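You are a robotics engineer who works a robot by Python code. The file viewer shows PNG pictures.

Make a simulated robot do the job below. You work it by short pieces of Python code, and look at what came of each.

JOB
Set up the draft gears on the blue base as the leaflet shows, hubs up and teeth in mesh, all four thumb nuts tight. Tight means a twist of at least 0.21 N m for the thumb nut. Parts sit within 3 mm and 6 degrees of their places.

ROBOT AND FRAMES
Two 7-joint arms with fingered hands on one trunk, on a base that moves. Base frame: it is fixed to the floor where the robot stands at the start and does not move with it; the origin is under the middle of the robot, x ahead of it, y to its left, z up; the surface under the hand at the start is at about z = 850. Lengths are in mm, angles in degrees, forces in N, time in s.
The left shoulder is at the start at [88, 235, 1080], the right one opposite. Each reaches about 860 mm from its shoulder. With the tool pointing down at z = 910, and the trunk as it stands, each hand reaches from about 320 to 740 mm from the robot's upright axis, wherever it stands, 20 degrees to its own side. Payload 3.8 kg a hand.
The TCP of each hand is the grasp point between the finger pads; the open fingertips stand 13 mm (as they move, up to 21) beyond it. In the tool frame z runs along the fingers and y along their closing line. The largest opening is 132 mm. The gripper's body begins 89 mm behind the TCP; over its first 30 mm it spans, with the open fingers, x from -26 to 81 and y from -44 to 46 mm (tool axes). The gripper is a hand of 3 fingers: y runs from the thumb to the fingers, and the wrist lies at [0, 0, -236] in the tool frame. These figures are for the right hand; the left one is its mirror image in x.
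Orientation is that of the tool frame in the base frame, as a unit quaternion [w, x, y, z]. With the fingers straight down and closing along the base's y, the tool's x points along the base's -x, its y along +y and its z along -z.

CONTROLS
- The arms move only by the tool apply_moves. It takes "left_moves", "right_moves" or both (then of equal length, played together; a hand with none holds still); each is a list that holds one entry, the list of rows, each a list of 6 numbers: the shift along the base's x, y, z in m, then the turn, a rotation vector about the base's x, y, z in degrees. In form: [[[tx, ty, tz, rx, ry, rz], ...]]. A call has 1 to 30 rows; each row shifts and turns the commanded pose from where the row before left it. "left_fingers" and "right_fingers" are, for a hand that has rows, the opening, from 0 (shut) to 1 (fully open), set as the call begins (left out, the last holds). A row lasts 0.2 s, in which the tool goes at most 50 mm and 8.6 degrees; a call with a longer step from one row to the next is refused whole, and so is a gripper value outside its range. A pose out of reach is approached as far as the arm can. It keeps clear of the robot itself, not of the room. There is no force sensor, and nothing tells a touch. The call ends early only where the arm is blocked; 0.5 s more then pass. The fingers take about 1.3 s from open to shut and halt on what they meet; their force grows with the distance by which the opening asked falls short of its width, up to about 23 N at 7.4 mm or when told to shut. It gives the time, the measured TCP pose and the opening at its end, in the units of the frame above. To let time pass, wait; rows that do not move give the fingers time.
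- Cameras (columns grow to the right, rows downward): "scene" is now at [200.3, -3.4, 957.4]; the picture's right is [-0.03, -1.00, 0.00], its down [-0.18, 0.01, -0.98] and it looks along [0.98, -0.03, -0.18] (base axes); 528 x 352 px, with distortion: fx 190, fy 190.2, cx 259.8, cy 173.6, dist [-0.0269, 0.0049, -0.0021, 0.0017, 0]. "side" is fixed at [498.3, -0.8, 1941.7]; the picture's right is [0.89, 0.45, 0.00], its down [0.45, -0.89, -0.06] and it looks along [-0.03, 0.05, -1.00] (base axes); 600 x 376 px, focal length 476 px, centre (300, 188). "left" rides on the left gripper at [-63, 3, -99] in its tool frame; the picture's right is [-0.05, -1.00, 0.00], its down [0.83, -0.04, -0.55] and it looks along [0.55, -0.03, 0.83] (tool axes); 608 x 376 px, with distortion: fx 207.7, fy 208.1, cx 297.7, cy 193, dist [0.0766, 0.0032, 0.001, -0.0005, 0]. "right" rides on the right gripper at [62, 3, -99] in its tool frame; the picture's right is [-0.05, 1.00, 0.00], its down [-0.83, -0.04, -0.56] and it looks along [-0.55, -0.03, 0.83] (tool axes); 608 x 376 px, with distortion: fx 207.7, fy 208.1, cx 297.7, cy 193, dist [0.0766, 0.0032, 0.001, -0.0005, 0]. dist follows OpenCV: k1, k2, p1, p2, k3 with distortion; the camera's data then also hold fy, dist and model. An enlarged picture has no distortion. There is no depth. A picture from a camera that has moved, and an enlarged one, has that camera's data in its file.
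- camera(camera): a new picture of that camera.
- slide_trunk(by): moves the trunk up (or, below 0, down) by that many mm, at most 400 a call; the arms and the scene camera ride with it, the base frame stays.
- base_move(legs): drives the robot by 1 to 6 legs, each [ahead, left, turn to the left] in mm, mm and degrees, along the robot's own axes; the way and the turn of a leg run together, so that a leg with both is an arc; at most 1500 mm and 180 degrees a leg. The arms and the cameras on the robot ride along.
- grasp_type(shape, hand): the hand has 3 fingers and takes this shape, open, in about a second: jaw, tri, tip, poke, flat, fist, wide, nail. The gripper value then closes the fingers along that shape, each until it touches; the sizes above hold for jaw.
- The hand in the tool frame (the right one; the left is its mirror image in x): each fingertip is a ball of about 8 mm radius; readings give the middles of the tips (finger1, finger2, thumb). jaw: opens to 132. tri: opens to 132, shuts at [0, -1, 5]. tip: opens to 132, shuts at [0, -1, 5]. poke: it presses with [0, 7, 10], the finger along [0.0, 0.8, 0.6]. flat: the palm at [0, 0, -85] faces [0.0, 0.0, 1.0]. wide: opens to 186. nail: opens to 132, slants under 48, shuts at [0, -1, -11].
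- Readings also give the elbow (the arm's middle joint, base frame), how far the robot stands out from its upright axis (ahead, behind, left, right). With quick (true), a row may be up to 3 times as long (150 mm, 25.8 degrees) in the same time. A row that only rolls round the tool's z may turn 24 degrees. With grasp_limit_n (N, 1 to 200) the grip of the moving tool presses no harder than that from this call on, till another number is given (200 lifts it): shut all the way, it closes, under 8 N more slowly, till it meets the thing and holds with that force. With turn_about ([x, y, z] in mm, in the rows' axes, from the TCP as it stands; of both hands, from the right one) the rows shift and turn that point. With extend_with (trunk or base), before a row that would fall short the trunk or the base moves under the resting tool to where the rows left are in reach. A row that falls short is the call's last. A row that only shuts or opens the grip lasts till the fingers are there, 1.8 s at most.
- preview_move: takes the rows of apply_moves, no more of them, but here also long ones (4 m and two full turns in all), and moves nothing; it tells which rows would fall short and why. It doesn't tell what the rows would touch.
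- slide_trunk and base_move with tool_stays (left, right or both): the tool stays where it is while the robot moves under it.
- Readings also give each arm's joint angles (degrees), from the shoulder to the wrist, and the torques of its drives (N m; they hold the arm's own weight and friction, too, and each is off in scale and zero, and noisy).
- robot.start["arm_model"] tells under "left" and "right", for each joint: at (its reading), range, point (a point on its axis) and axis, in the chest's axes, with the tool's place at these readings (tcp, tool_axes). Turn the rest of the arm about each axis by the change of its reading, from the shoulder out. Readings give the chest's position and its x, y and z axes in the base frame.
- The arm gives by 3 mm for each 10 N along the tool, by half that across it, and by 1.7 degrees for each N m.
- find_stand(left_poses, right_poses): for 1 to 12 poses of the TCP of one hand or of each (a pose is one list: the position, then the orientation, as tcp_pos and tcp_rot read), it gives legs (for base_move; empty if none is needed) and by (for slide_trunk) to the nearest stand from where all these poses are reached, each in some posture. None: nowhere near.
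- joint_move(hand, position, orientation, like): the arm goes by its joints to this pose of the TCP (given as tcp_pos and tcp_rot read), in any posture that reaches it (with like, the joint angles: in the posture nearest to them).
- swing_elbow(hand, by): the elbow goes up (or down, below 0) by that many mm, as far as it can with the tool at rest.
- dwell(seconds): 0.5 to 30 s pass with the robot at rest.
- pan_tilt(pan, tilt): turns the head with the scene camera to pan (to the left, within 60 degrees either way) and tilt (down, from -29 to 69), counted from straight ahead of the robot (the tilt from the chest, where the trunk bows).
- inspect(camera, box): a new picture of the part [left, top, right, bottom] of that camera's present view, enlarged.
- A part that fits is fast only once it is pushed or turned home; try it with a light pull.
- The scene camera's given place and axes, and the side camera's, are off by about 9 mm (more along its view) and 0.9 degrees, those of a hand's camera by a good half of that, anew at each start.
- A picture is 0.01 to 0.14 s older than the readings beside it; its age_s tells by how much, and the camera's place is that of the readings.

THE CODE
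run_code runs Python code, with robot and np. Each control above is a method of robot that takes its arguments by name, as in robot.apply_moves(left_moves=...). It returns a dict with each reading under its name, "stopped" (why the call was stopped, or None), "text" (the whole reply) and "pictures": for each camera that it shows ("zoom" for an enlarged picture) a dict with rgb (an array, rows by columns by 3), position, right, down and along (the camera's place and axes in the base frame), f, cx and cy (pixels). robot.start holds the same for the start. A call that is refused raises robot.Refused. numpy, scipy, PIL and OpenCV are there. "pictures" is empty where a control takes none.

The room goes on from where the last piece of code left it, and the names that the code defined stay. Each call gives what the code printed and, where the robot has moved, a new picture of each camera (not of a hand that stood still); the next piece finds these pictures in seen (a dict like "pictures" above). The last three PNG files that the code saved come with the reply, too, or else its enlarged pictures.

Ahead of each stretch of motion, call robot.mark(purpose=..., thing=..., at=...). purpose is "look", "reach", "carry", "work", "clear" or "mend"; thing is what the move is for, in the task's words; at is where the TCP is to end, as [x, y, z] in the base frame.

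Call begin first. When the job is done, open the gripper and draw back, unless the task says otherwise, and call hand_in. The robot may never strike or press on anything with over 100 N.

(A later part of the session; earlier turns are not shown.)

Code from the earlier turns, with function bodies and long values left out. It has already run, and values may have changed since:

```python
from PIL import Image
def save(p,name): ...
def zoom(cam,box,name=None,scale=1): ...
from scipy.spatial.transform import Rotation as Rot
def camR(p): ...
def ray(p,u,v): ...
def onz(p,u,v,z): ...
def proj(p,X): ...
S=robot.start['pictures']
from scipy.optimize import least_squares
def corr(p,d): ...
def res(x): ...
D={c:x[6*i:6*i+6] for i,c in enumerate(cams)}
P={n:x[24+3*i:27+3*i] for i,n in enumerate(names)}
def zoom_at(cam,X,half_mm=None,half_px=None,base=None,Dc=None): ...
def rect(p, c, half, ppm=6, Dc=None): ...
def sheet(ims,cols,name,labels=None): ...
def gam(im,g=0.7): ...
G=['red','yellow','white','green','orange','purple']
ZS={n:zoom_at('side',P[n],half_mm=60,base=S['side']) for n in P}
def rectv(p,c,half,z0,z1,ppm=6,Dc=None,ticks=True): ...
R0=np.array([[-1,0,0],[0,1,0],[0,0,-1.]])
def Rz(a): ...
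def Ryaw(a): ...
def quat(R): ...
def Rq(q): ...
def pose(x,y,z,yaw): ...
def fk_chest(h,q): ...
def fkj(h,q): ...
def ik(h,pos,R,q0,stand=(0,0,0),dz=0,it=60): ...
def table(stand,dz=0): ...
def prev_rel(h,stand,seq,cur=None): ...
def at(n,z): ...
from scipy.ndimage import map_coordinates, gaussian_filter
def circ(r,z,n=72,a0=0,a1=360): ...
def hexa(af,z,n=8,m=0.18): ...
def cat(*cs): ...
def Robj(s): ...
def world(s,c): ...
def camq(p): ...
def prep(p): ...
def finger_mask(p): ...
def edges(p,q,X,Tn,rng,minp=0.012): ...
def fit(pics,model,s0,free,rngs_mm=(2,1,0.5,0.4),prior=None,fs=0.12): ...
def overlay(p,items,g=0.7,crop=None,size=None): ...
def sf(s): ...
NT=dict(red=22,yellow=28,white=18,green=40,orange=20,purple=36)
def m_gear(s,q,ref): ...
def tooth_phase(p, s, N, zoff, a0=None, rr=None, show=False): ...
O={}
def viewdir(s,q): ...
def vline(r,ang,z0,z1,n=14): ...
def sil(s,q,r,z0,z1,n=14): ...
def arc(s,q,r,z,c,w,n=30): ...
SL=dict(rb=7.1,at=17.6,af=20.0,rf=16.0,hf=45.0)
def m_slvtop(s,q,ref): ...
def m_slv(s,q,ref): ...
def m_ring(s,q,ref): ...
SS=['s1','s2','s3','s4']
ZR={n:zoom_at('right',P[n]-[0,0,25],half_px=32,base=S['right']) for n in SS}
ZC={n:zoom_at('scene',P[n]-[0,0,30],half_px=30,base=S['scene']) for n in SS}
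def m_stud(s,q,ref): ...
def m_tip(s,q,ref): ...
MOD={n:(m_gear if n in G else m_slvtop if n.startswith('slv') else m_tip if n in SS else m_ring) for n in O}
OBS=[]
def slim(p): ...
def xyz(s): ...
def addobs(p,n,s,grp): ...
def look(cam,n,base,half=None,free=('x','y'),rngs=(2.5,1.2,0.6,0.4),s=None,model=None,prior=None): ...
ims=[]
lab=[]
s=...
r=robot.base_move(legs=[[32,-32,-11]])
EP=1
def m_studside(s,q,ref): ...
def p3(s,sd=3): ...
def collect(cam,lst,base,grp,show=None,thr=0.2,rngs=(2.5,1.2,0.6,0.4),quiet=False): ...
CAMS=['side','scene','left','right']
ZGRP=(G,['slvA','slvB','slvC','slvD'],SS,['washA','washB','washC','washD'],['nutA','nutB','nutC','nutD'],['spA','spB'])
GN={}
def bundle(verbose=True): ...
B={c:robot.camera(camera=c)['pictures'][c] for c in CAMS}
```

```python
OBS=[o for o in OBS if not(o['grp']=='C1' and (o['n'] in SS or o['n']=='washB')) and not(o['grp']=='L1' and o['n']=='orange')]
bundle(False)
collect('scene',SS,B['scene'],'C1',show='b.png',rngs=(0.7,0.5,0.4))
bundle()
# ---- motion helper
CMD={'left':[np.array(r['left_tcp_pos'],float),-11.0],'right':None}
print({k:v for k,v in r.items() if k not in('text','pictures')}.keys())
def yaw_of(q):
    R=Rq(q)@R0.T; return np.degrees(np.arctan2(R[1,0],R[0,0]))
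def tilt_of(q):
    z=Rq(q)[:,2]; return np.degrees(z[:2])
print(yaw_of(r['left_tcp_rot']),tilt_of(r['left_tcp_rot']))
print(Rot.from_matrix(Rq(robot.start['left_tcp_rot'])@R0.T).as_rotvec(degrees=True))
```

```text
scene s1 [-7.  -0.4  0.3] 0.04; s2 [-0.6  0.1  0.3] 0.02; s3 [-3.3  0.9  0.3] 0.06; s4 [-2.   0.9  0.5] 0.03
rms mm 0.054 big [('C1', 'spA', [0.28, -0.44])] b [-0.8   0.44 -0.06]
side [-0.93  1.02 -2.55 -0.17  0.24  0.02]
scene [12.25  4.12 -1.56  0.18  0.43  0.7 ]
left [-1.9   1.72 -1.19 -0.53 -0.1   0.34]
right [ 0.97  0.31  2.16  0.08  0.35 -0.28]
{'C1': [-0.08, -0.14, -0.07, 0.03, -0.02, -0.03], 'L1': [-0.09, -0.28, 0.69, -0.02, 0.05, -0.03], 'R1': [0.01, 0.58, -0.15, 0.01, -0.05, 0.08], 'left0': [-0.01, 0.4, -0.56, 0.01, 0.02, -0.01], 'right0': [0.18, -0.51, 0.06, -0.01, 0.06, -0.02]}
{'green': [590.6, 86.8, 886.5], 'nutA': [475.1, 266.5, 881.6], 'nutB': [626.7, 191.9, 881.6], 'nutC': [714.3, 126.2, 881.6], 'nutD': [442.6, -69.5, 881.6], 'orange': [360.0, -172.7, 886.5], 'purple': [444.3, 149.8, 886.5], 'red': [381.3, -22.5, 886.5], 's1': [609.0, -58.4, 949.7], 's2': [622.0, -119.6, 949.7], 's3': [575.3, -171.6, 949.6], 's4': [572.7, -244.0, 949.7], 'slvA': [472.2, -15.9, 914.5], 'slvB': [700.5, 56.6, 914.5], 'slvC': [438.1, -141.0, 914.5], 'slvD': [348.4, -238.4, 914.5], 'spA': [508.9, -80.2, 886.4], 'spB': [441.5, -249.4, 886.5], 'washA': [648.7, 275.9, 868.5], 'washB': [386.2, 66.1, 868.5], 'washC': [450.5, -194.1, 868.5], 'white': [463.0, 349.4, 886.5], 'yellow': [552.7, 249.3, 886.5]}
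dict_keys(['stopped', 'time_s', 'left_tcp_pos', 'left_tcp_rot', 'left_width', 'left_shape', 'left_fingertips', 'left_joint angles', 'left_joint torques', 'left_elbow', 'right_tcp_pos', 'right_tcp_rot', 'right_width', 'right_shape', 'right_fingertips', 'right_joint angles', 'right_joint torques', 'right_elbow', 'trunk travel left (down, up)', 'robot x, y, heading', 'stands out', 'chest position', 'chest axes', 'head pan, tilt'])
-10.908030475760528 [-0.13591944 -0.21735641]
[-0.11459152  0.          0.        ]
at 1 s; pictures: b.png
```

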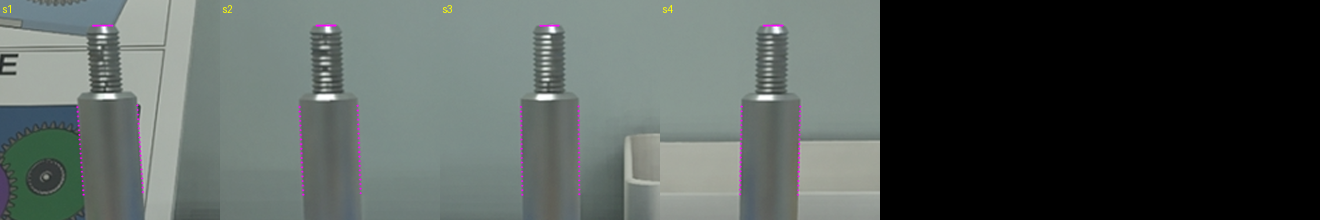

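```python
from scipy.interpolate import interp1d
# commanded pose per hand: x,y,z,yaw,tiltx,tilty
CMD={'left':np.array([462.7,34.7,987.3,-11.0,0,0]),'right':None}
LAST={'r':r}
def Rcmd(c): return Rot.from_rotvec(np.radians([c[4],c[5],0])).as_matrix()@Ryaw(c[3])
def full(h,w):
    w=list(w); return np.array(w+list(CMD[h][len(w):]),float) if len(w)<4 else np.array(w+[0]*(6-len(w)),float)
def curve(pts,blend):
    pts=[np.array(p,float) for p in pts]; out=[pts[0]]
    for i in range(1,len(pts)-1):
        a,b,c=pts[i-1:i+2]; la=np.linalg.norm((b-a)[:3])+1e-6; lc=np.linalg.norm((c-b)[:3])+1e-6
        bl=blend[i-1] if hasattr(blend,'__len__') else blend
        p0=b+(a-b)*min(bl/la,0.5 if i>1 else 0.9); p2=b+(c-b)*min(bl/lc,0.5 if i<len(pts)-2 else 0.9)
        for t in np.linspace(0,1,12): out.append((1-t)**2*p0+2*t*(1-t)*b+t*t*p2)
    out.append(pts[-1]); return np.array(out)
def plan(h,wps,v=42,w=8,blend=30,n=None,ease=(1,1)):
    C=curve([CMD[h]]+[full(h,x) for x in wps],blend); d=np.diff(C,axis=0)
    cost=np.maximum(np.linalg.norm(d[:,:3],axis=1)/v,np.linalg.norm(d[:,3:],axis=1)/w)+1e-9; s=np.r_[0,np.cumsum(cost)]; L=s[-1]
    def prof(N):
        k=np.arange(N)+0.5; sp=np.minimum(1,np.minimum(k/1.6 if ease[0] else 1,(N-k)/1.9 if ease[1] else 1))*np.ones(N); return sp
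    N=1
    while prof(N).sum()<L: N+=1
    if n: N=max(N,n)
    sp=prof(N); u=np.r_[0,np.cumsum(sp)]/sp.sum()*L
    return interp1d(s,C,axis=0,bounds_error=False,fill_value=(C[0],C[-1]))(u)
def torows(Q):
    return [[float(t) for t in np.r_[(b-a)[:3]/1000,Rot.from_matrix(Rcmd(b)@Rcmd(a).T).as_rotvec(degrees=True)]] for a,b in zip(Q[:-1],Q[1:])]
def status(h,r):
    c=CMD[h]; e=np.array(r[h+'_tcp_pos'])-c[:3]; er=Rot.from_matrix(Rq(r[h+'_tcp_rot'])@Rcmd(c).T).as_rotvec(degrees=True)
    return f"{h} t={r['time_s']} cmd={c.round(1).tolist()} err={e.round(1).tolist()} rot={er.round(2).tolist()} w={r[h+'_width']} tips={r[h+'_fingertips']} q={r[h+'_joint angles']} tq={r[h+'_joint torques']} stop={r['stopped']}"
def play(Qs,grip={},quiet=False,**kw):
    N=max(len(Q) for Q in Qs.values()); Qs={h:np.vstack([Q]+[Q[-1:]]*(N-len(Q))) for h,Q in Qs.items()}
    for i in range(0,N-1,30):
        a=dict(kw)
        for h,Q in Qs.items():
            a[h+'_moves']=[torows(Q[i:i+31])]
            if grip.get(h) is not None: a[h+'_fingers']=float(np.clip(grip[h]/132,0,1))
        r=robot.apply_moves(**a); LAST['r']=r
        for h,Q in Qs.items(): CMD[h]=Q[min(i+30,N-1)].copy()
        if r['stopped'] or 'short' in r['text']:
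            print('!!',r['text'][:900]); raise RuntimeError('move ended early')
    if not quiet:
        for h in Qs: print(status(h,r))
    return r
def go(h,wps,grip=None,quiet=False,limit=None,**kw):
    return play({h:plan(h,wps,**kw)},{h:grip},quiet,**({'grasp_limit_n':limit} if limit else {}))
def fingers(h,w,limit=None,quiet=False):
    return play({h:np.array([CMD[h],CMD[h]])},{h:w},quiet,**({'grasp_limit_n':limit} if limit else {}))
def snap(c): return robot.camera(camera=c)['pictures'][c]
X=xyz(O['slvB'])
robot.mark(purpose='reach',thing='sleeve',at=[700,57,910])
r=go('left',[[X[0],X[1],990,-64.3],[X[0],X[1],950,-64.3]],grip=50)
print(r['text'][:300]); print(r['pictures'].keys())
```

```text
left t=3.7 cmd=[700.5, 56.6, 950.0, -64.3, 0.0, 0.0] err=[-1.8, 0.1, 0.7] rot=[0.0, 0.0, 0.13] w=47.8 tips=[[-12.2, 31.5, 5.5], [12.3, 31.8, 4.8], [0.0, -33.2, 4.0]] q=[115.1, 53.4, -67.5, 61.3, -87.8, 101.0, -109.0] tq=[16.57, 3.18, 4.73, 0.35, -0.05, -0.21, 0.19] stop=None
time_s: 3.7
left_tcp_pos: [698.7, 56.7, 950.7]
left_tcp_rot: [0.0, 0.531, 0.847, 0.0]
left_width: 47.8
left_shape: jaw
left_fingertips: [[-12.2, 31.5, 5.5], [12.3, 31.8, 4.8], [0.0, -33.2, 4.0]]
left_joint angles: [115.1, 53.4, -67.5, 61.3, -87.8, 101.0, -109.0]
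left_joint torques: [16.57, 3.18, 4.7
dict_keys([])
at 4 s; pictures: scene, left, side
```

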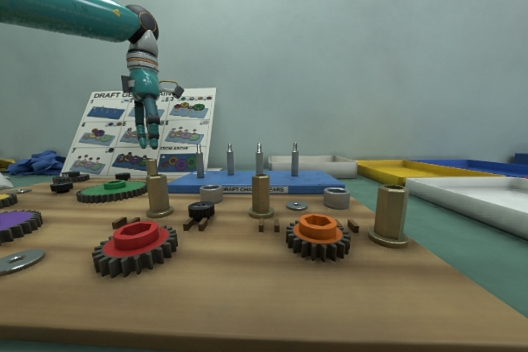

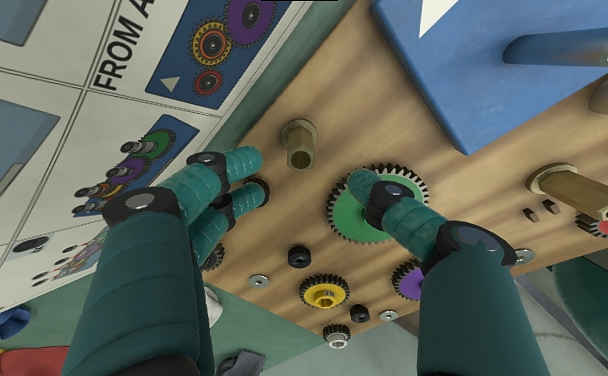

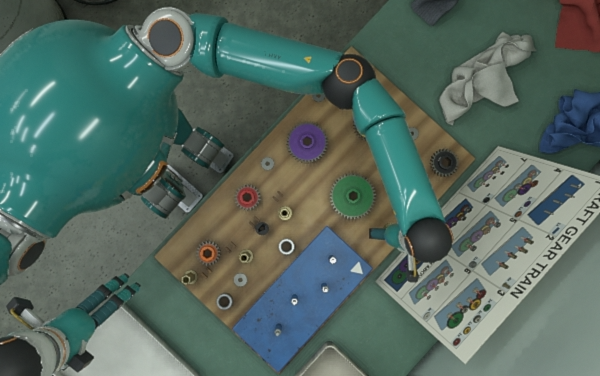

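```python
B={c:snap(c) for c in ('side','left','scene')}
collect('side',['washD','purple'],B['side'],'side')
collect('left',['slvB','nutB','yellow','white','washA','washD','nutA'],B['left'],'L2',show='a.png')
bundle()
def tipsW(h,r):
    return np.array(r[h+'_fingertips'])@Rq(r[h+'_tcp_rot']).T+r[h+'_tcp_pos']
def m_ball(s,q,ref):
    d=viewdir(ref,q); d=d/np.linalg.norm(d); a=np.cross(d,[0,0,1.]); a/=np.linalg.norm(a); b=np.cross(d,a); t=np.linspace(0,2*np.pi,30,endpoint=False)
    return s['r']*(np.outer(np.cos(t),a)+np.outer(np.sin(t),b)), np.outer(-np.sin(t),a)+np.outer(np.cos(t),b)
def balls(h,r): return [(m_ball,dict(x=t[0],y=t[1],z=t[2],r=8)) for t in tipsW(h,r)]
p=zoom_at('left',np.array(r['left_tcp_pos']),half_px=100,base=B['left']); Image.fromarray(overlay(p,balls('left',r)+[(m_slv,O['slvB'])])).save('b.png')
p=zoom_at('scene',np.array(r['left_tcp_pos']),half_px=45,base=B['scene']); Image.fromarray(overlay(p,balls('left',r)+[(m_slv,O['slvB'])])).save('c.png')
```

```text
side washD(x) [1.4 1.5 0. ] 0.43; purple [-0.  0.  0.] 0.06
left slvB [ 2.4 -4.7 13.9] 0.11; nutB [-3.1  1.3  0. ] 0.08; yellow [-3.7  2.  -0.7] 0.11; white [-4.2  2.9 -1.3] 0.11; washA [-0.1 -8.7  6.2] 0.12; washD [-4.6  5.9 -3.9] 0.05; nutA [-3.8  2.2 -1. ] 0.09
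rms mm 0.1 big [('C1', 'spA', [0.3, -0.5]), ('L2', 'slvB', [0.42, 0.37])] b [-0.76  0.56 -0.08]
side [ 3.05  1.34 -1.97 -0.1   0.03 -0.04]
scene [11.71  3.62 -1.79  0.1   0.32  0.7 ]
left [-2.75  1.66 -1.16 -0.63 -0.1   0.34]
right [ 1.66  0.52  2.18  0.11  0.4  -0.32]
{'C1': [-0.08, -0.14, -0.06, 0.03, -0.01, -0.02], 'L1': [-0.27, -0.16, 0.89, -0.02, 0.05, 0.03], 'L2': [0.05, -0.15, -0.36, -0.02, 0.0, -0.1], 'R1': [0.07, 0.61, -0.14, 0.02, -0.04, 0.1], 'left0': [0.04, 0.37, -0.31, 0.02, 0.04, 0.02], 'right0': [0.12, -0.51, 0.06, -0.0, 0.05, -0.02]}
{'green': [590.0, 87.9, 886.9], 'nutA': [474.5, 267.2, 882.1], 'nutB': [625.6, 192.8, 882.3], 'nutC': [713.4, 127.3, 882.2], 'nutD': [442.4, -68.5, 882.2], 'orange': [359.9, -171.8, 886.9], 'purple': [443.8, 150.7, 887.0], 'red': [381.0, -21.6, 886.9], 's1': [608.9, -57.1, 949.6], 's2': [622.0, -118.3, 949.6], 's3': [575.3, -170.4, 949.6], 's4': [572.9, -242.8, 949.6], 'slvA': [471.9, -14.9, 914.8], 'slvB': [700.2, 57.9, 914.6], 'slvC': [438.0, -140.0, 914.8], 'slvD': [348.4, -237.5, 914.7], 'spA': [508.7, -79.1, 886.6], 'spB': [441.5, -248.3, 886.7], 'washA': [647.3, 276.6, 868.9], 'washB': [385.8, 67.0, 868.9], 'washC': [450.3, -193.0, 868.8], 'washD': [418.8, 259.6, 868.9], 'white': [462.3, 350.1, 886.9], 'yellow': [551.7, 250.1, 887.0]}
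at 4 s; pictures: a.png, b.png, c.png
```

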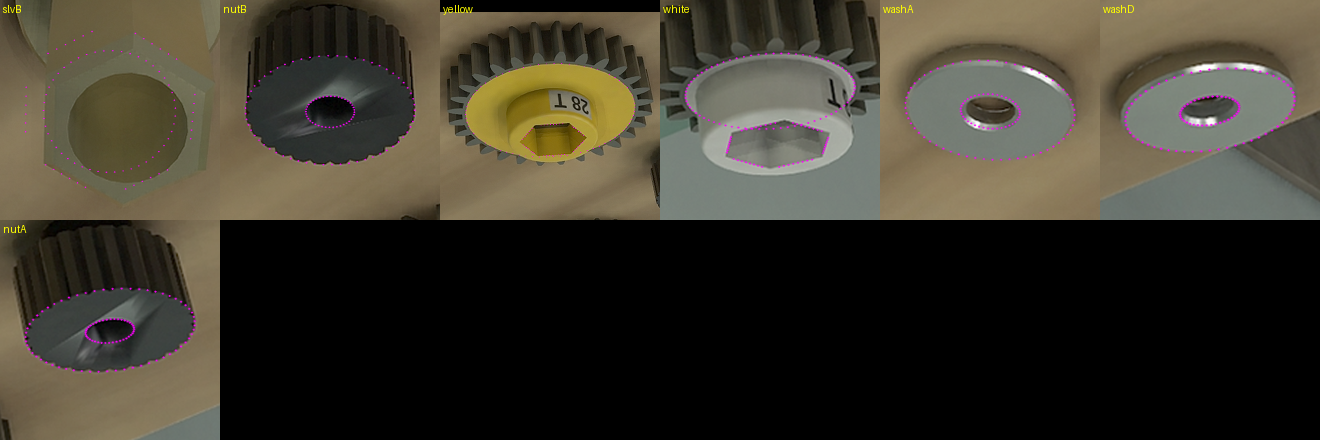

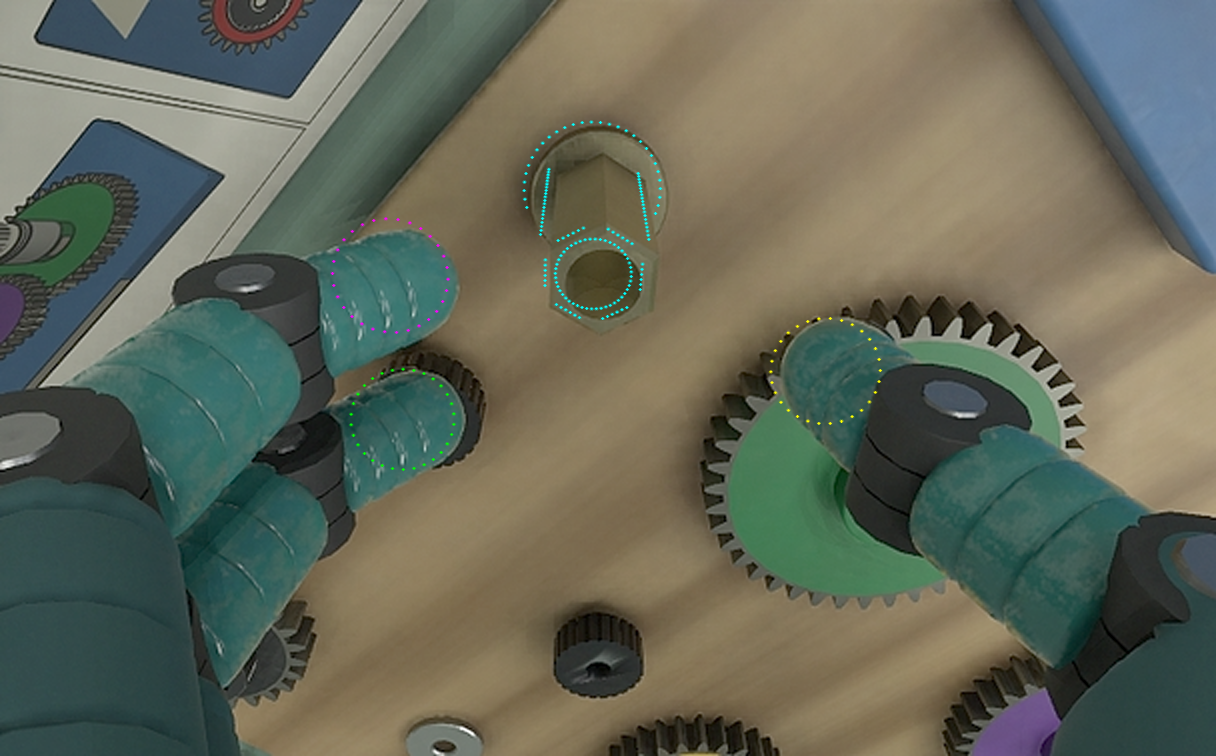

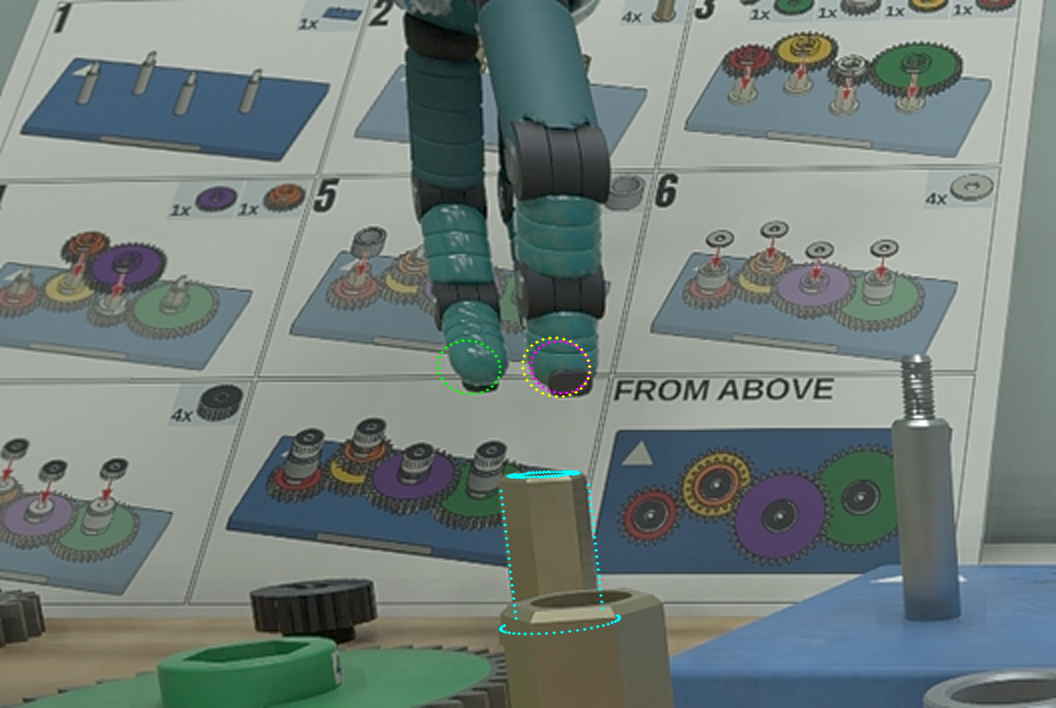

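```python
def camq(p):
    g=GN.get(p.get('grp'))
    if g is not None:
        p=dict(p); Rn=Rot.from_rotvec(np.radians(g[3:])).as_matrix()@camR(p); p['position']=np.array(p['position'])+g[:3]; p['right'],p['down'],p['along']=Rn.T
    return corr(p,D[p['cam']])
def coarse(p,model,s,mm=5):
    q=camq(p); X,Tn=world(s,model(s,q,s)); uv=proj(q,X); t=proj(q,X+Tn*0.05)-uv; t/=np.linalg.norm(t,axis=1)[:,None]+1e-12; nn=np.c_[t[:,1],-t[:,0]]
    dep=(xyz(s)-q['position'])@q['along']; ppm=q['f']/dep; sg=max(1.0,0.25*ppm)
    F=[gaussian_filter(f,sg) for f in prep(p)]; gx=np.stack([np.gradient(f,axis=1) for f in F],-1); gy=np.stack([np.gradient(f,axis=0) for f in F],-1)
    m=1-finger_mask(p); H,W=m.shape; st=max(1,int(sg)); R_=int(mm*ppm); sh=np.arange(-R_,R_+1,st); best=(-1,0,0)
    for dv in sh:
        U=np.clip((uv[None,:,0]+sh[:,None]).astype(int),0,W-1); V=np.clip((uv[None,:,1]+dv).astype(int),0,H-1)+0*U
        gn=np.linalg.norm(gx[V,U]*nn[None,:,0,None]+gy[V,U]*nn[None,:,1,None],axis=-1); gt=np.linalg.norm(gx[V,U]*t[None,:,0,None]+gy[V,U]*t[None,:,1,None],axis=-1)
        sc=(np.sqrt(np.maximum(gn-1.5*gt,0)*sg)*m[V,U]).mean(1); i=sc.argmax()
        if sc[i]>best[0]: best=(sc[i],sh[i],dv)
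    Xn=xyz(s)+(q['right']*best[1]+q['down']*best[2])/ppm
    if p['cam']!='scene':
        d=Xn-q['position']; Xn=q['position']+d*(s['z']-q['position'][2])/d[2]
    return dict(s,x=Xn[0],y=Xn[1],z=Xn[2])
def look(cam,n,base,half=None,free=('x','y'),rngs=(1,0.6,0.4),s=None,model=None,prior=None,cmm=4,grp=None):
    s=s or O[n]; half=half or (s['rd']+8 if 'rd' in s else 24); model=model or MOD[n]
    p=zoom_at(cam,xyz(s),half_mm=half,base=base); p['grp']=grp
    if cmm: s=coarse(p,model,s,cmm)
    if prior: prior=dict(prior,**{k:(s[k],prior[k][1]) for k in 'xyz' if k in prior})
    return p,fit([p],model,s,list(free),rngs,prior=prior)
def collect(cam,lst,base,grp,show=None,thr=0.2,rngs=(0.8,0.5,0.4),quiet=False,cmm=4):
    ims=[];lab=[]; H,W=base['rgb'].shape[:2]; txt=[]
    for n in lst:
        u,v=proj(corr(base,D[cam]),xyz(O[n]))[0]
        if not(8<u<W-8 and 8<v<H-8): continue
        model=m_studside if(cam=='scene' and n in SS) else MOD[n]
        p,s=look(cam,n,base,model=model,free='xyz' if cam!='side' else 'xy',prior=p3(O[n],1.5) if cam!='side' else None,rngs=rngs,half=(45 if n in SS and cam=='scene' else None),cmm=cmm)
        good=s['rms']<thr and s['inl']>0.55*s['n'] and s['n']>30
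        txt.append(f"{n}{'' if good else '(x)'} {(xyz(s)-xyz(O[n])).round(1)} {s['rms']:.2f}")
        if good: addobs(p,n,s,grp)
        if show: ims.append(overlay(p,[(model,s)],crop=1.3,size=200)); lab.append(n)
    if not quiet: print(cam,'; '.join(txt))
    if show and ims: sheet(ims,min(7,len(ims)),show,lab)
OBS=[o for o in OBS if not(o['grp']=='L2' and o['n']=='slvB') and not(o['grp']=='C1' and o['n']=='spA')]
collect('side',['washD'],B['side'],'side',show='b.png')
collect('left',['slvB'],B['left'],'L2',show='a.png')
bundle()
```

```text
side washD(x) [ 0.1 -1.1  0. ] 0.45
left slvB [-2.1  0.1  2.1] 0.09
rms mm 0.027 big [] b [-0.98  0.46 -0.06]
side [ 1.45 -1.78 -2.05 -0.15  0.17 -0.08]
scene [ 9.52  3.86 -2.4   0.11  0.32  0.67]
left [-5.23  2.13 -0.93 -0.61 -0.04  0.25]
right [ 3.72  0.16  2.04  0.11  0.43 -0.36]
{'C1': [-0.09, -0.12, -0.06, 0.03, -0.01, -0.02], 'L1': [-0.44, -0.29, 0.76, -0.04, 0.01, -0.04], 'L2': [0.33, -0.19, -0.09, 0.05, 0.02, 0.03], 'R1': [-0.03, 0.72, -0.13, 0.01, -0.04, 0.09], 'left0': [-0.02, 0.37, -0.5, 0.01, 0.01, -0.02], 'right0': [0.23, -0.48, 0.05, 0.0, 0.05, -0.01]}
{'green': [589.9, 90.3, 886.8], 'nutA': [474.2, 269.6, 881.8], 'nutB': [625.8, 195.4, 881.8], 'nutC': [713.5, 129.9, 881.8], 'nutD': [442.3, -66.3, 881.8], 'orange': [359.9, -169.5, 886.8], 'purple': [443.6, 152.9, 886.8], 'red': [380.9, -19.4, 886.8], 's1': [608.7, -54.8, 949.6], 's2': [621.8, -115.9, 949.6], 's3': [575.2, -168.0, 949.6], 's4': [572.8, -240.4, 949.6], 'slvA': [471.8, -12.6, 914.7], 'slvB': [699.7, 60.3, 914.7], 'slvC': [438.0, -137.7, 914.7], 'slvD': [348.4, -235.3, 914.7], 'spA': [508.6, -76.9, 886.7], 'spB': [441.5, -246.0, 886.7], 'washA': [647.6, 279.3, 868.7], 'washB': [385.6, 69.3, 868.7], 'washC': [450.3, -190.7, 868.7], 'washD': [418.4, 261.3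, 868.7], 'white': [461.9, 352.4, 886.8], 'yellow': [551.6, 252.6, 886.8]}
at 4 s; pictures: b.png, a.png
```

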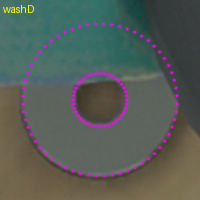

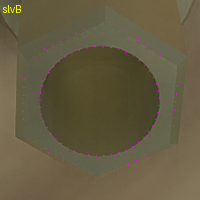

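```python
def cam_in_tool(h,rr,p):
    Rt=Rq(rr[h+'_tcp_rot']); return (Rt.T@(np.array(p['position'])-rr[h+'_tcp_pos'])).round(2), Rot.from_matrix(Rt.T@camR(p)).as_rotvec(degrees=True).round(2)
print(cam_in_tool('left',robot.start,S['left']),cam_in_tool('left',r,B['left']))
Br=snap('right'); print(cam_in_tool('right',robot.start,S['right']),cam_in_tool('right',r,Br))
print(r['right_tcp_pos'],Br['position'],[o['p']['position'] for o in OBS if o['grp']=='R1'][0])
print(B['scene']['position'],[o['p']['position'] for o in OBS if o['grp']=='C1'][0],r['chest position'],r['robot x, y, heading'])
ims=[]
for t in tipsW('left',r):
    p=zoom_at('left',t,half_px=32,base=B['left']); p['grp']='L2'; ims.append(overlay(p,[(m_ball,dict(x=t[0],y=t[1],z=t[2],r=8))],crop=1.7,size=400))
sheet(ims,3,'a.png')
p=zoom_at('scene',np.array(r['left_tcp_pos']),half_px=30,base=B['scene']); Image.fromarray(overlay(p,balls('left',r)+[(m_slv,O['slvB'])])).save('c.png')
```

```text
(array([-64.2 ,   2.9 , -99.01]), array([-25.9 ,  27.4 , -89.99])) (array([-63.03,   2.82, -97.8 ]), array([-25.86,  27.41, -89.95]))
(array([ 62.89,   4.72, -98.29]), array([-25.8 , -27.41,  90.09])) (array([ 62.08,   2.42, -99.78]), array([-25.96, -27.34,  90.09]))
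[297.4, -291.6, 1190.9] [ 237.1 -277.5 1290.8] [ 237.4 -278.  1290.5]
[224.8 -76.8 960.3] [224.6 -77.  957.3] [67.7, -43.0, 1078.4] [28.0, -34.1, -11.2]
at 4 s; pictures: a.png, c.png
```

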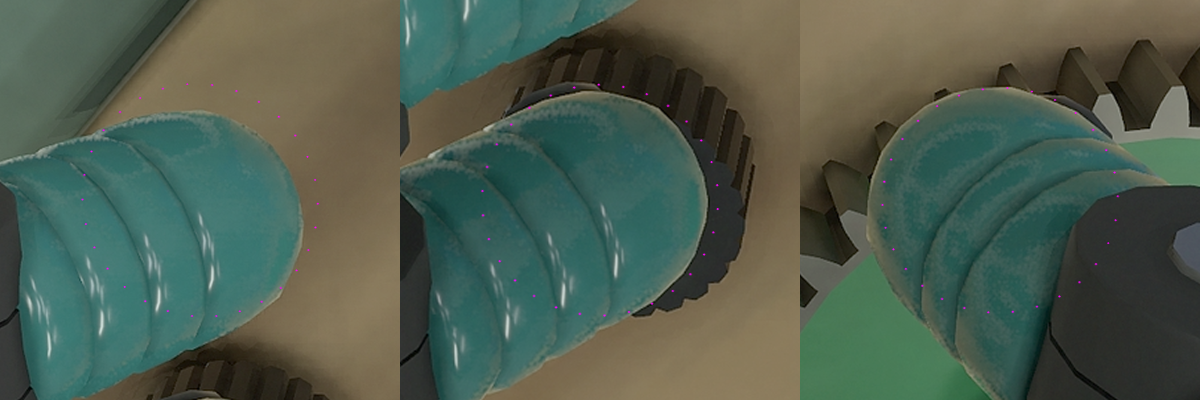

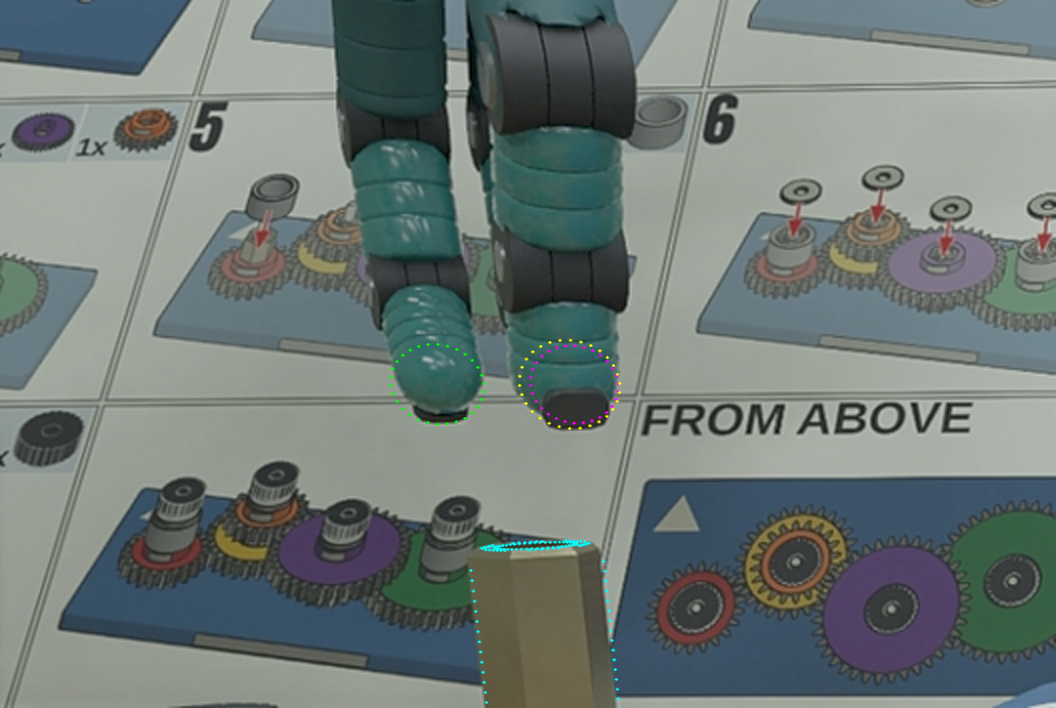

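```python
CT={'left':np.array([-62.7,3,-98.9]),'right':np.array([62.5,3,-98.9])}
OFF={'left':np.array([-1.5,0.,0.2]),'right':np.zeros(3)}
def ytool(yaw): return Rz(yaw)@np.array([0,1.,0])
def aim(h,X,z,yaw,oy=1.0):
    t=np.array([X[0],X[1],z])-oy*ytool(yaw)-OFF[h]; return [t[0],t[1],t[2],yaw]
X=xyz(O['slvB'])
go('left',[aim('left',X,907,-64.3)],grip=50)
r=fingers('left',0)
```

```text
left t=4.8 cmd=[700.3, 59.8, 906.8, -64.3, 0.0, 0.0] err=[-0.4, -1.3, 0.2] rot=[-0.13, 0.22, 0.29] w=49.8 tips=[[-12.6, 33.1, 5.1], [12.1, 32.9, 5.1], [0.3, -34.1, 4.3]] q=[110.8, 53.8, -68.0, 63.9, -89.0, 96.8, -108.1] tq=[16.3, 3.15, 5.31, 0.65, 0.1, -0.24, 0.14] stop=None
left t=6.7 cmd=[700.3, 59.8, 906.8, -64.3, 0.0, 0.0] err=[-0.4, -1.2, 0.0] rot=[-0.13, 0.22, 0.29] w=13.2 tips=[[-12.6, 11.8, 5.1], [11.7, 14.7, 5.4], [-0.2, -15.8, 3.8]] q=[110.8, 53.8, -68.0, 63.9, -89.0, 96.8, -108.1] tq=[16.35, 2.7, 4.66, 0.31, 0.11, -0.16, 0.18] stop=None
at 7 s; pictures: scene, left, side
```

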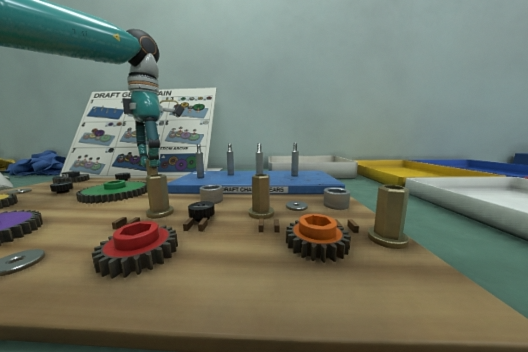

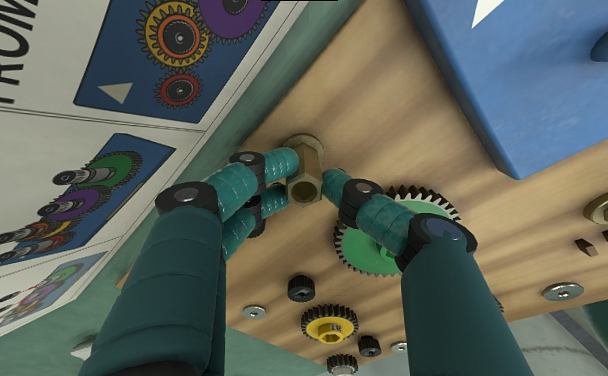

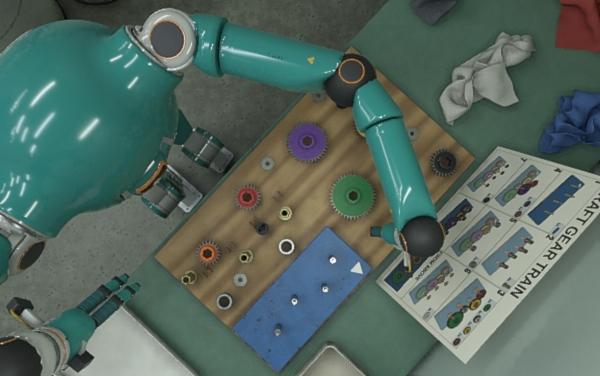

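```python
def tcp_cam(h,p):
    # TCP pose implied by the hand camera's (corrected) place
    g=GN.get(p.get('grp'),np.zeros(6)); Rn=Rot.from_rotvec(np.radians(g[3:])).as_matrix()@camR(p); Rt=Rn@RCT[h].T
    return np.array(p['position'])+g[:3]-Rt@CT[h],Rt
RCT={'left':Rot.from_rotvec([-25.88,27.4,-89.97],degrees=True).as_matrix(),'right':Rot.from_rotvec([-25.88,-27.38,90.05],degrees=True).as_matrix()}
def intool(h,p,s):
    t,Rt=tcp_cam(h,p); return Rt.T@(xyz(s)-t), Rt.T@Robj(s)
b=snap('left')
collect('left',['nutB','yellow','white','washA','washB','washD','nutA'],b,'L3'); bundle(False); print(GN['L3'].round(2),D['left'].round(2))
p,s=look('left','slvB',b,half=32,free=['x','y','z','a'],prior=p3(O['slvB'],1),grp='L3')
print(sf(s),sf(O['slvB'])); print(intool('left',p,s)[0].round(2), tcp_cam('left',p)[0]-CMD['left'][:3])
Image.fromarray(overlay(p,[(m_slv,s)]+balls('left',r))).save('a.png')
```

```text
left nutB [1.5 1.1 0.6] 0.08; yellow [ 0.9  2.3 -0. ] 0.10; washA [ 1.1  2.8 -0.1] 0.07; washB [-1.   2.2 -0.7] 0.10; washD [ 0.6  2.5 -0.2] 0.07; nutA [ 1.   2.2 -0. ] 0.08
[-0.4  -0.55 -0.32 -0.04  0.06  0.08] [-5.15  1.45 -1.21 -0.62 -0.01  0.24]
{'x': 700.96, 'y': 60.09, 'z': 915.55, 'a': -2.17, 'rb': 7.0, 'at': 17.75, 'af': 20.0, 'rf': 15.7, 'hf': 45.0, 'rms': 0.13, 'n': 83.0, 'inl': 83.0} {'x': 700.48, 'y': 60.09, 'z': 914.73, 'a': -4.34, 'rb': 7.0, 'at': 17.75, 'af': 20.0, 'rf': 15.7, 'hf': 45.0, 'rms': 0.03, 'n': 84.0, 'inl': 84.0}
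[ 0.52  1.29 -8.88] [-0.32408488 -0.78505537 -0.1306931 ]
at 7 s; pictures: a.png
```

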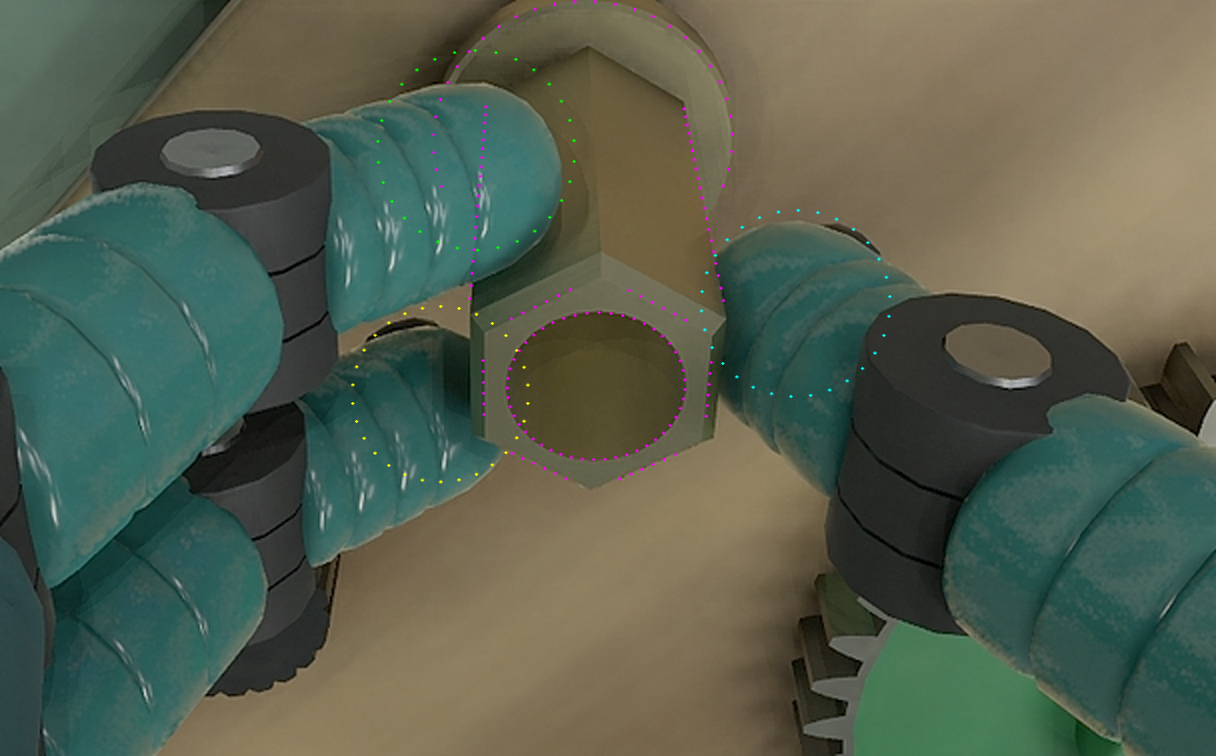

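```python
OFF['left']=np.array([-0.7,-0.6,0.1])
def retire(n):
    # the part leaves its place: keep its old sightings under another name
    O['old_'+n]=dict(O[n])
    for o in OBS:
        if o['n']==n: o['n']='old_'+n
    for g in ZGRP:
        if n in g and g is not G and g is not SS: g[g.index(n)]='old_'+n
ZGRP=(list(G),['slvA','slvB','slvC','slvD'],SS,['washA','washB','washC','washD'],['nutA','nutB','nutC','nutD'],['spA','spB'])
retire('slvB')
def over(h,X,z,yaw,it):
    t=np.array([X[0],X[1],z])-Ryaw(yaw)@np.array([it[0],it[1],0])-OFF[h]; return [t[0],t[1],t[2],yaw]
robot.mark(purpose='carry',thing='sleeve',at=[609,-55,926])
c=CMD['left']; T1=over('left',xyz(O['s1']),996,-100,(0.5,1.3))
r=go('left',[[c[0],c[1],1002,c[3]],T1],blend=55)
```

```text
left t=8.7 cmd=[608.7, -54.6, 995.9, -100.0, 0.0, 0.0] err=[-0.0, 0.4, -0.1] rot=[-0.09, -0.07, 0.02] w=13.6 tips=[[-11.5, 11.8, 4.3], [12.0, 14.2, 4.9], [-0.1, -13.9, 3.4]] q=[123.3, 47.8, -69.0, 75.5, -80.3, 102.9, -121.9] tq=[16.31, 2.27, 5.64, -0.58, 0.13, -0.14, 0.14] stop=None
at 9 s; pictures: scene, left, side
```

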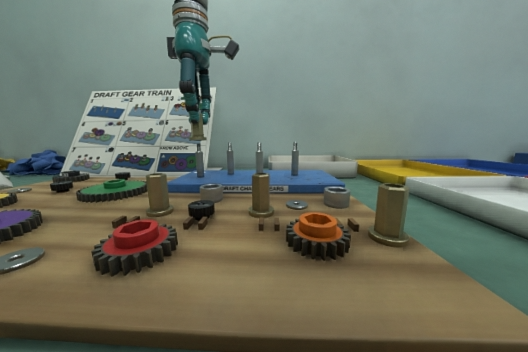

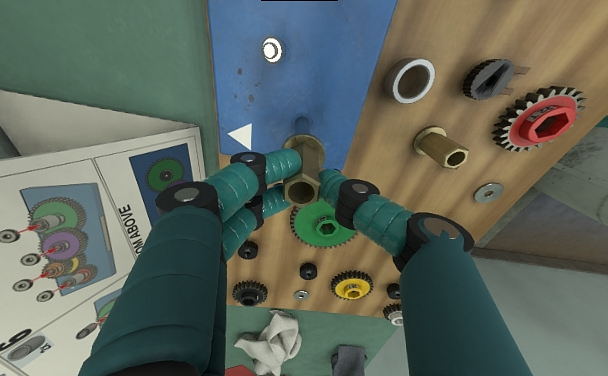

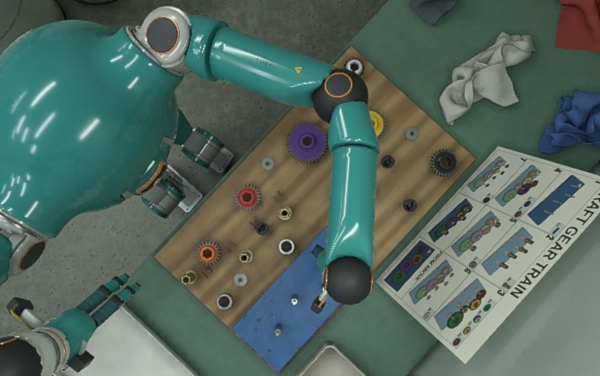

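```python
b=snap('left'); bs=snap('scene')
collect('left',['s2','spA','nutD','red','slvA','washB','yellow','nutB','washA','green'],b,'L4',show='b.png')
collect('scene',['slvA','slvC','slvD','red','orange','s1','s2','s3','s4'],bs,'C4',cmm=0,rngs=(1,0.6,0.4))
bundle()
def held(h,b,grp,it,yaw_rel,shape):
    p=dict(b,grp=grp); t,Rt=tcp_cam(h,p); X=t+Rt@np.array(it)
    return dict(shape,x=X[0],y=X[1],z=X[2],a=CMD[h][3]+yaw_rel,tx=0.,ty=0.)
def m_slvany(s,q,ref):
    d=viewdir(ref,q)
    if d[2]>40: return m_slv(s,q,ref)
    b=np.degrees(np.arctan2(d[1],d[0])); Rr=s['af']/np.sqrt(3); V=[np.array([11.55*np.cos(np.radians(60*k)),11.55*np.sin(np.radians(60*k))]) for k in range(6)]
    ang=[np.cross(np.r_[-d[:2],0],np.r_[v-d[:2],0])[2]/np.dot(-d[:2],v-d[:2]) for v in V]
    cs=[vline(Rr,60*k,-s['hf']+2,-22,16) for k in (np.argmax(ang),np.argmin(ang))]
    cs+=[circ(s['rf']+0.3,-49,30,b-80,b+80),vline(16,b+88,-48,-46,4),vline(16,b-88,-48,-46,4)]
    return cat(*cs)
s=held('left',b,'L4',[0.5,1.3,-8.9],62.1,SL)
p=zoom_at('left',xyz(s)-[0,0,20],half_px=60,base=b); p['grp']='L4'
ps=zoom_at('scene',xyz(s)-[0,0,45],half_px=30,base=bs); ps['grp']='C4'
s=coarse(p,m_slvtop,s,3); s=fit([p],m_slvtop,s,['x','y','a'],(0.8,0.5))
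s=fit([p,ps],m_slvany,s,['x','y','z','a','tx','ty'],(2,1.2,0.6,0.4)); print(sf(s))
bot=xyz(s)+Robj(s)@[0,0,-49]; print('bottom-stud',(bot-xyz(O['s1'])).round(2),'top-stud',(xyz(s)-xyz(O['s1'])).round(2),intool('left',p,s)[0].round(2),(tcp_cam('left',p)[0]-CMD['left'][:3]).round(2))
sheet([overlay(p,[(m_slvany,s),(m_stud,O['s1'])],crop=1.2,size=650),overlay(ps,[(m_slvany,s),(m_stud,O['s1'])],crop=1.1,size=650)],2,'a.png')
```

```text
left s2 [-0.3  0.2 -1.7] 0.02; spA [-0.8  0.2 -0.6] 0.10; nutD [ 0.  -0.3  0.7] 0.09; red [-0.9  0.1 -0.5] 0.08; slvA [-0.4 -0.1  0.2] 0.14; washB [-1.8  1.  -1.5] 0.08; yellow [-0.9  0.5 -0.2] 0.09; nutB [-0.7  0.1  0.2] 0.09; washA(x) [-1.1 -1.8  0.3] 0.26; green [-0.7  0.3  0. ] 0.09
scene slvA [-0.1  0.3  0. ] 0.04; slvC [ 0.5  0.1 -0.1] 0.05; slvD [-0.   0.3  0.1] 0.03; red [ 0.2  0.3 -0.1] 0.11; orange [ 0.3  0.  -0.1] 0.11; s1 [-7.1 -0.2  0.1] 0.02; s2 [ 2.1  0.4 -0.1] 0.04; s3 [-0.6  0.5 -0.1] 0.04; s4 [-2.5  1.4 -0. ] 0.02
rms mm 0.029 big [] b [-1.09  0.38 -0.06]
side [ 1.72 -1.81 -2.41 -0.16  0.19 -0.07]
scene [ 9.16  3.93 -2.    0.13  0.36  0.68]
left [-5.49  1.61 -1.01 -0.62 -0.    0.26]
right [ 3.94  0.47  2.18  0.11  0.42 -0.35]
{'C4': [0.02, -0.04, -0.07, -0.0, -0.01, -0.02], 'L1': [-0.34, -0.2, 0.97, -0.01, 0.01, -0.06], 'L2': [0.52, 0.24, 0.03, 0.09, -0.03, 0.02], 'L3': [-0.59, -0.54, -0.34, -0.03, 0.05, 0.1], 'L4': [0.23, -0.06, -0.09, 0.01, 0.05, -0.05], 'R1': [-0.0, 0.78, -0.14, 0.01, -0.04, 0.08], 'left0': [-0.0, 0.43, -0.31, 0.03, 0.0, -0.03], 'right0': [0.23, -0.53, 0.06, 0.0, 0.05, -0.01]}
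{'green': [590.5, 90.6, 886.7], 'nutA': [474.8, 270.0, 881.6], 'nutB': [626.5, 195.8, 881.6], 'nutC': [714.2, 130.2, 881.6], 'nutD': [442.8, -66.1, 881.6], 'old_slvB': [700.4, 60.5, 914.6], 'orange': [360.4, -169.3, 886.7], 'purple': [444.2, 153.3, 886.7], 'red': [381.4, -19.1, 886.7], 's1': [609.3, -54.6, 949.6], 's2': [622.4, -115.7, 949.6], 's3': [575.7, -167.9, 949.6], 's4': [573.3, -240.3, 949.6], 'slvA': [472.3, -12.4, 914.6], 'slvC': [438.5, -137.5, 914.6], 'slvD': [348.9, -235.1, 914.6], 'spA': [509.1, -76.7, 886.6], 'spB': [442.0, -245.9, 886.7], 'washA': [648.3, 279.6, 868.6], 'washB': [386.2, 69.6, 868.6], 'washC': [450.8, -190.5, 868.6], 'washD': [419.1, 261.5, 868.6], 'white': [462.5, 352.9, 886.7], 'yellow': [552.3, 252.9, 886.7]}
{'rb': 7.0, 'at': 17.75, 'af': 20.0, 'rf': 15.7, 'hf': 45.0, 'x': 612.18, 'y': -53.19, 'z': 1003.91, 'a': -40.78, 'tx': -1.13, 'ty': 2.12, 'rms': 0.2, 'n': 183.0, 'inl': 128.0}
bottom-stud [1.08 0.49 5.38] top-stud [ 2.89  1.45 54.34] [ 1.3   3.17 -8.37] [ 0.11  0.69 -0.36]
at 9 s; pictures: b.png, a.png
```

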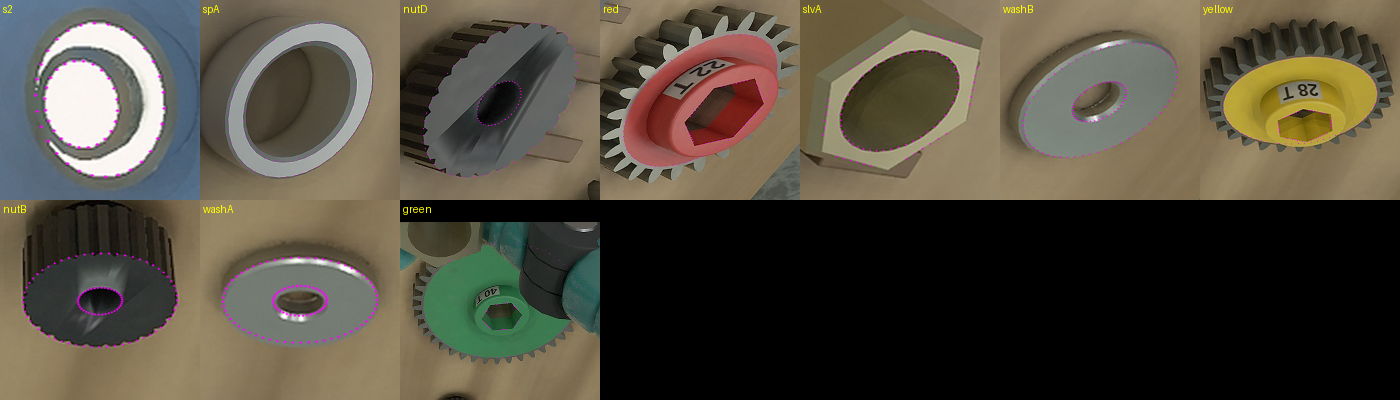

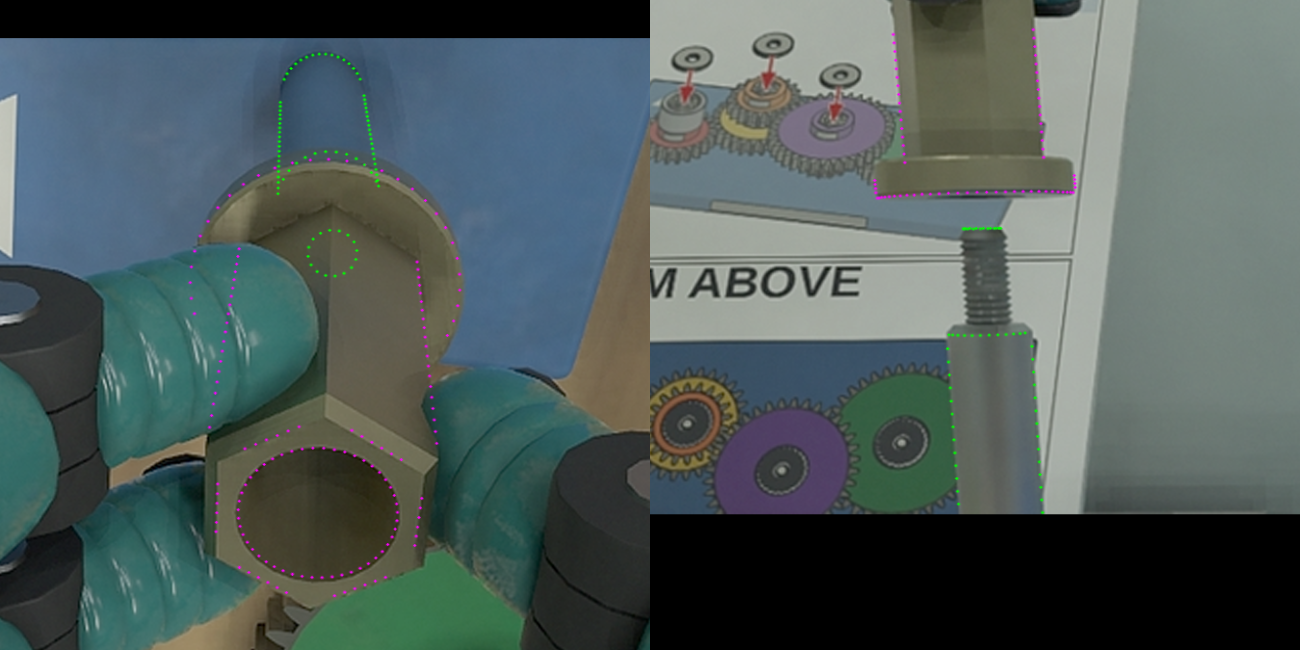

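```python
s2_=fit([p,ps],m_slvany,s,['x','y','z','a','tx','ty','rb','at','af','rf','hf'],(0.8,0.5,0.4,0.3)); print(sf(s2_))
bot=xyz(s2_)+Robj(s2_)@[0,0,-49]; print('bottom-stud',(bot-xyz(O['s1'])).round(2),'top-stud',(xyz(s2_)-xyz(O['s1'])).round(2))
sheet([overlay(p,[(m_slvany,s2_)],crop=1.15,size=700),overlay(ps,[(m_slvany,s2_)],crop=1.5,size=700)],2,'a.png')
```

```text
{'rb': 7.25, 'at': 17.86, 'af': 20.03, 'rf': 15.93, 'hf': 43.24, 'x': 612.22, 'y': -52.99, 'z': 1003.92, 'a': -40.51, 'tx': -1.53, 'ty': 2.29, 'rms': 0.07, 'n': 184.0, 'inl': 159.0}
bottom-stud [0.97 0.34 5.4 ] top-stud [ 2.93  1.65 54.34]
at 9 s; pictures: a.png
```

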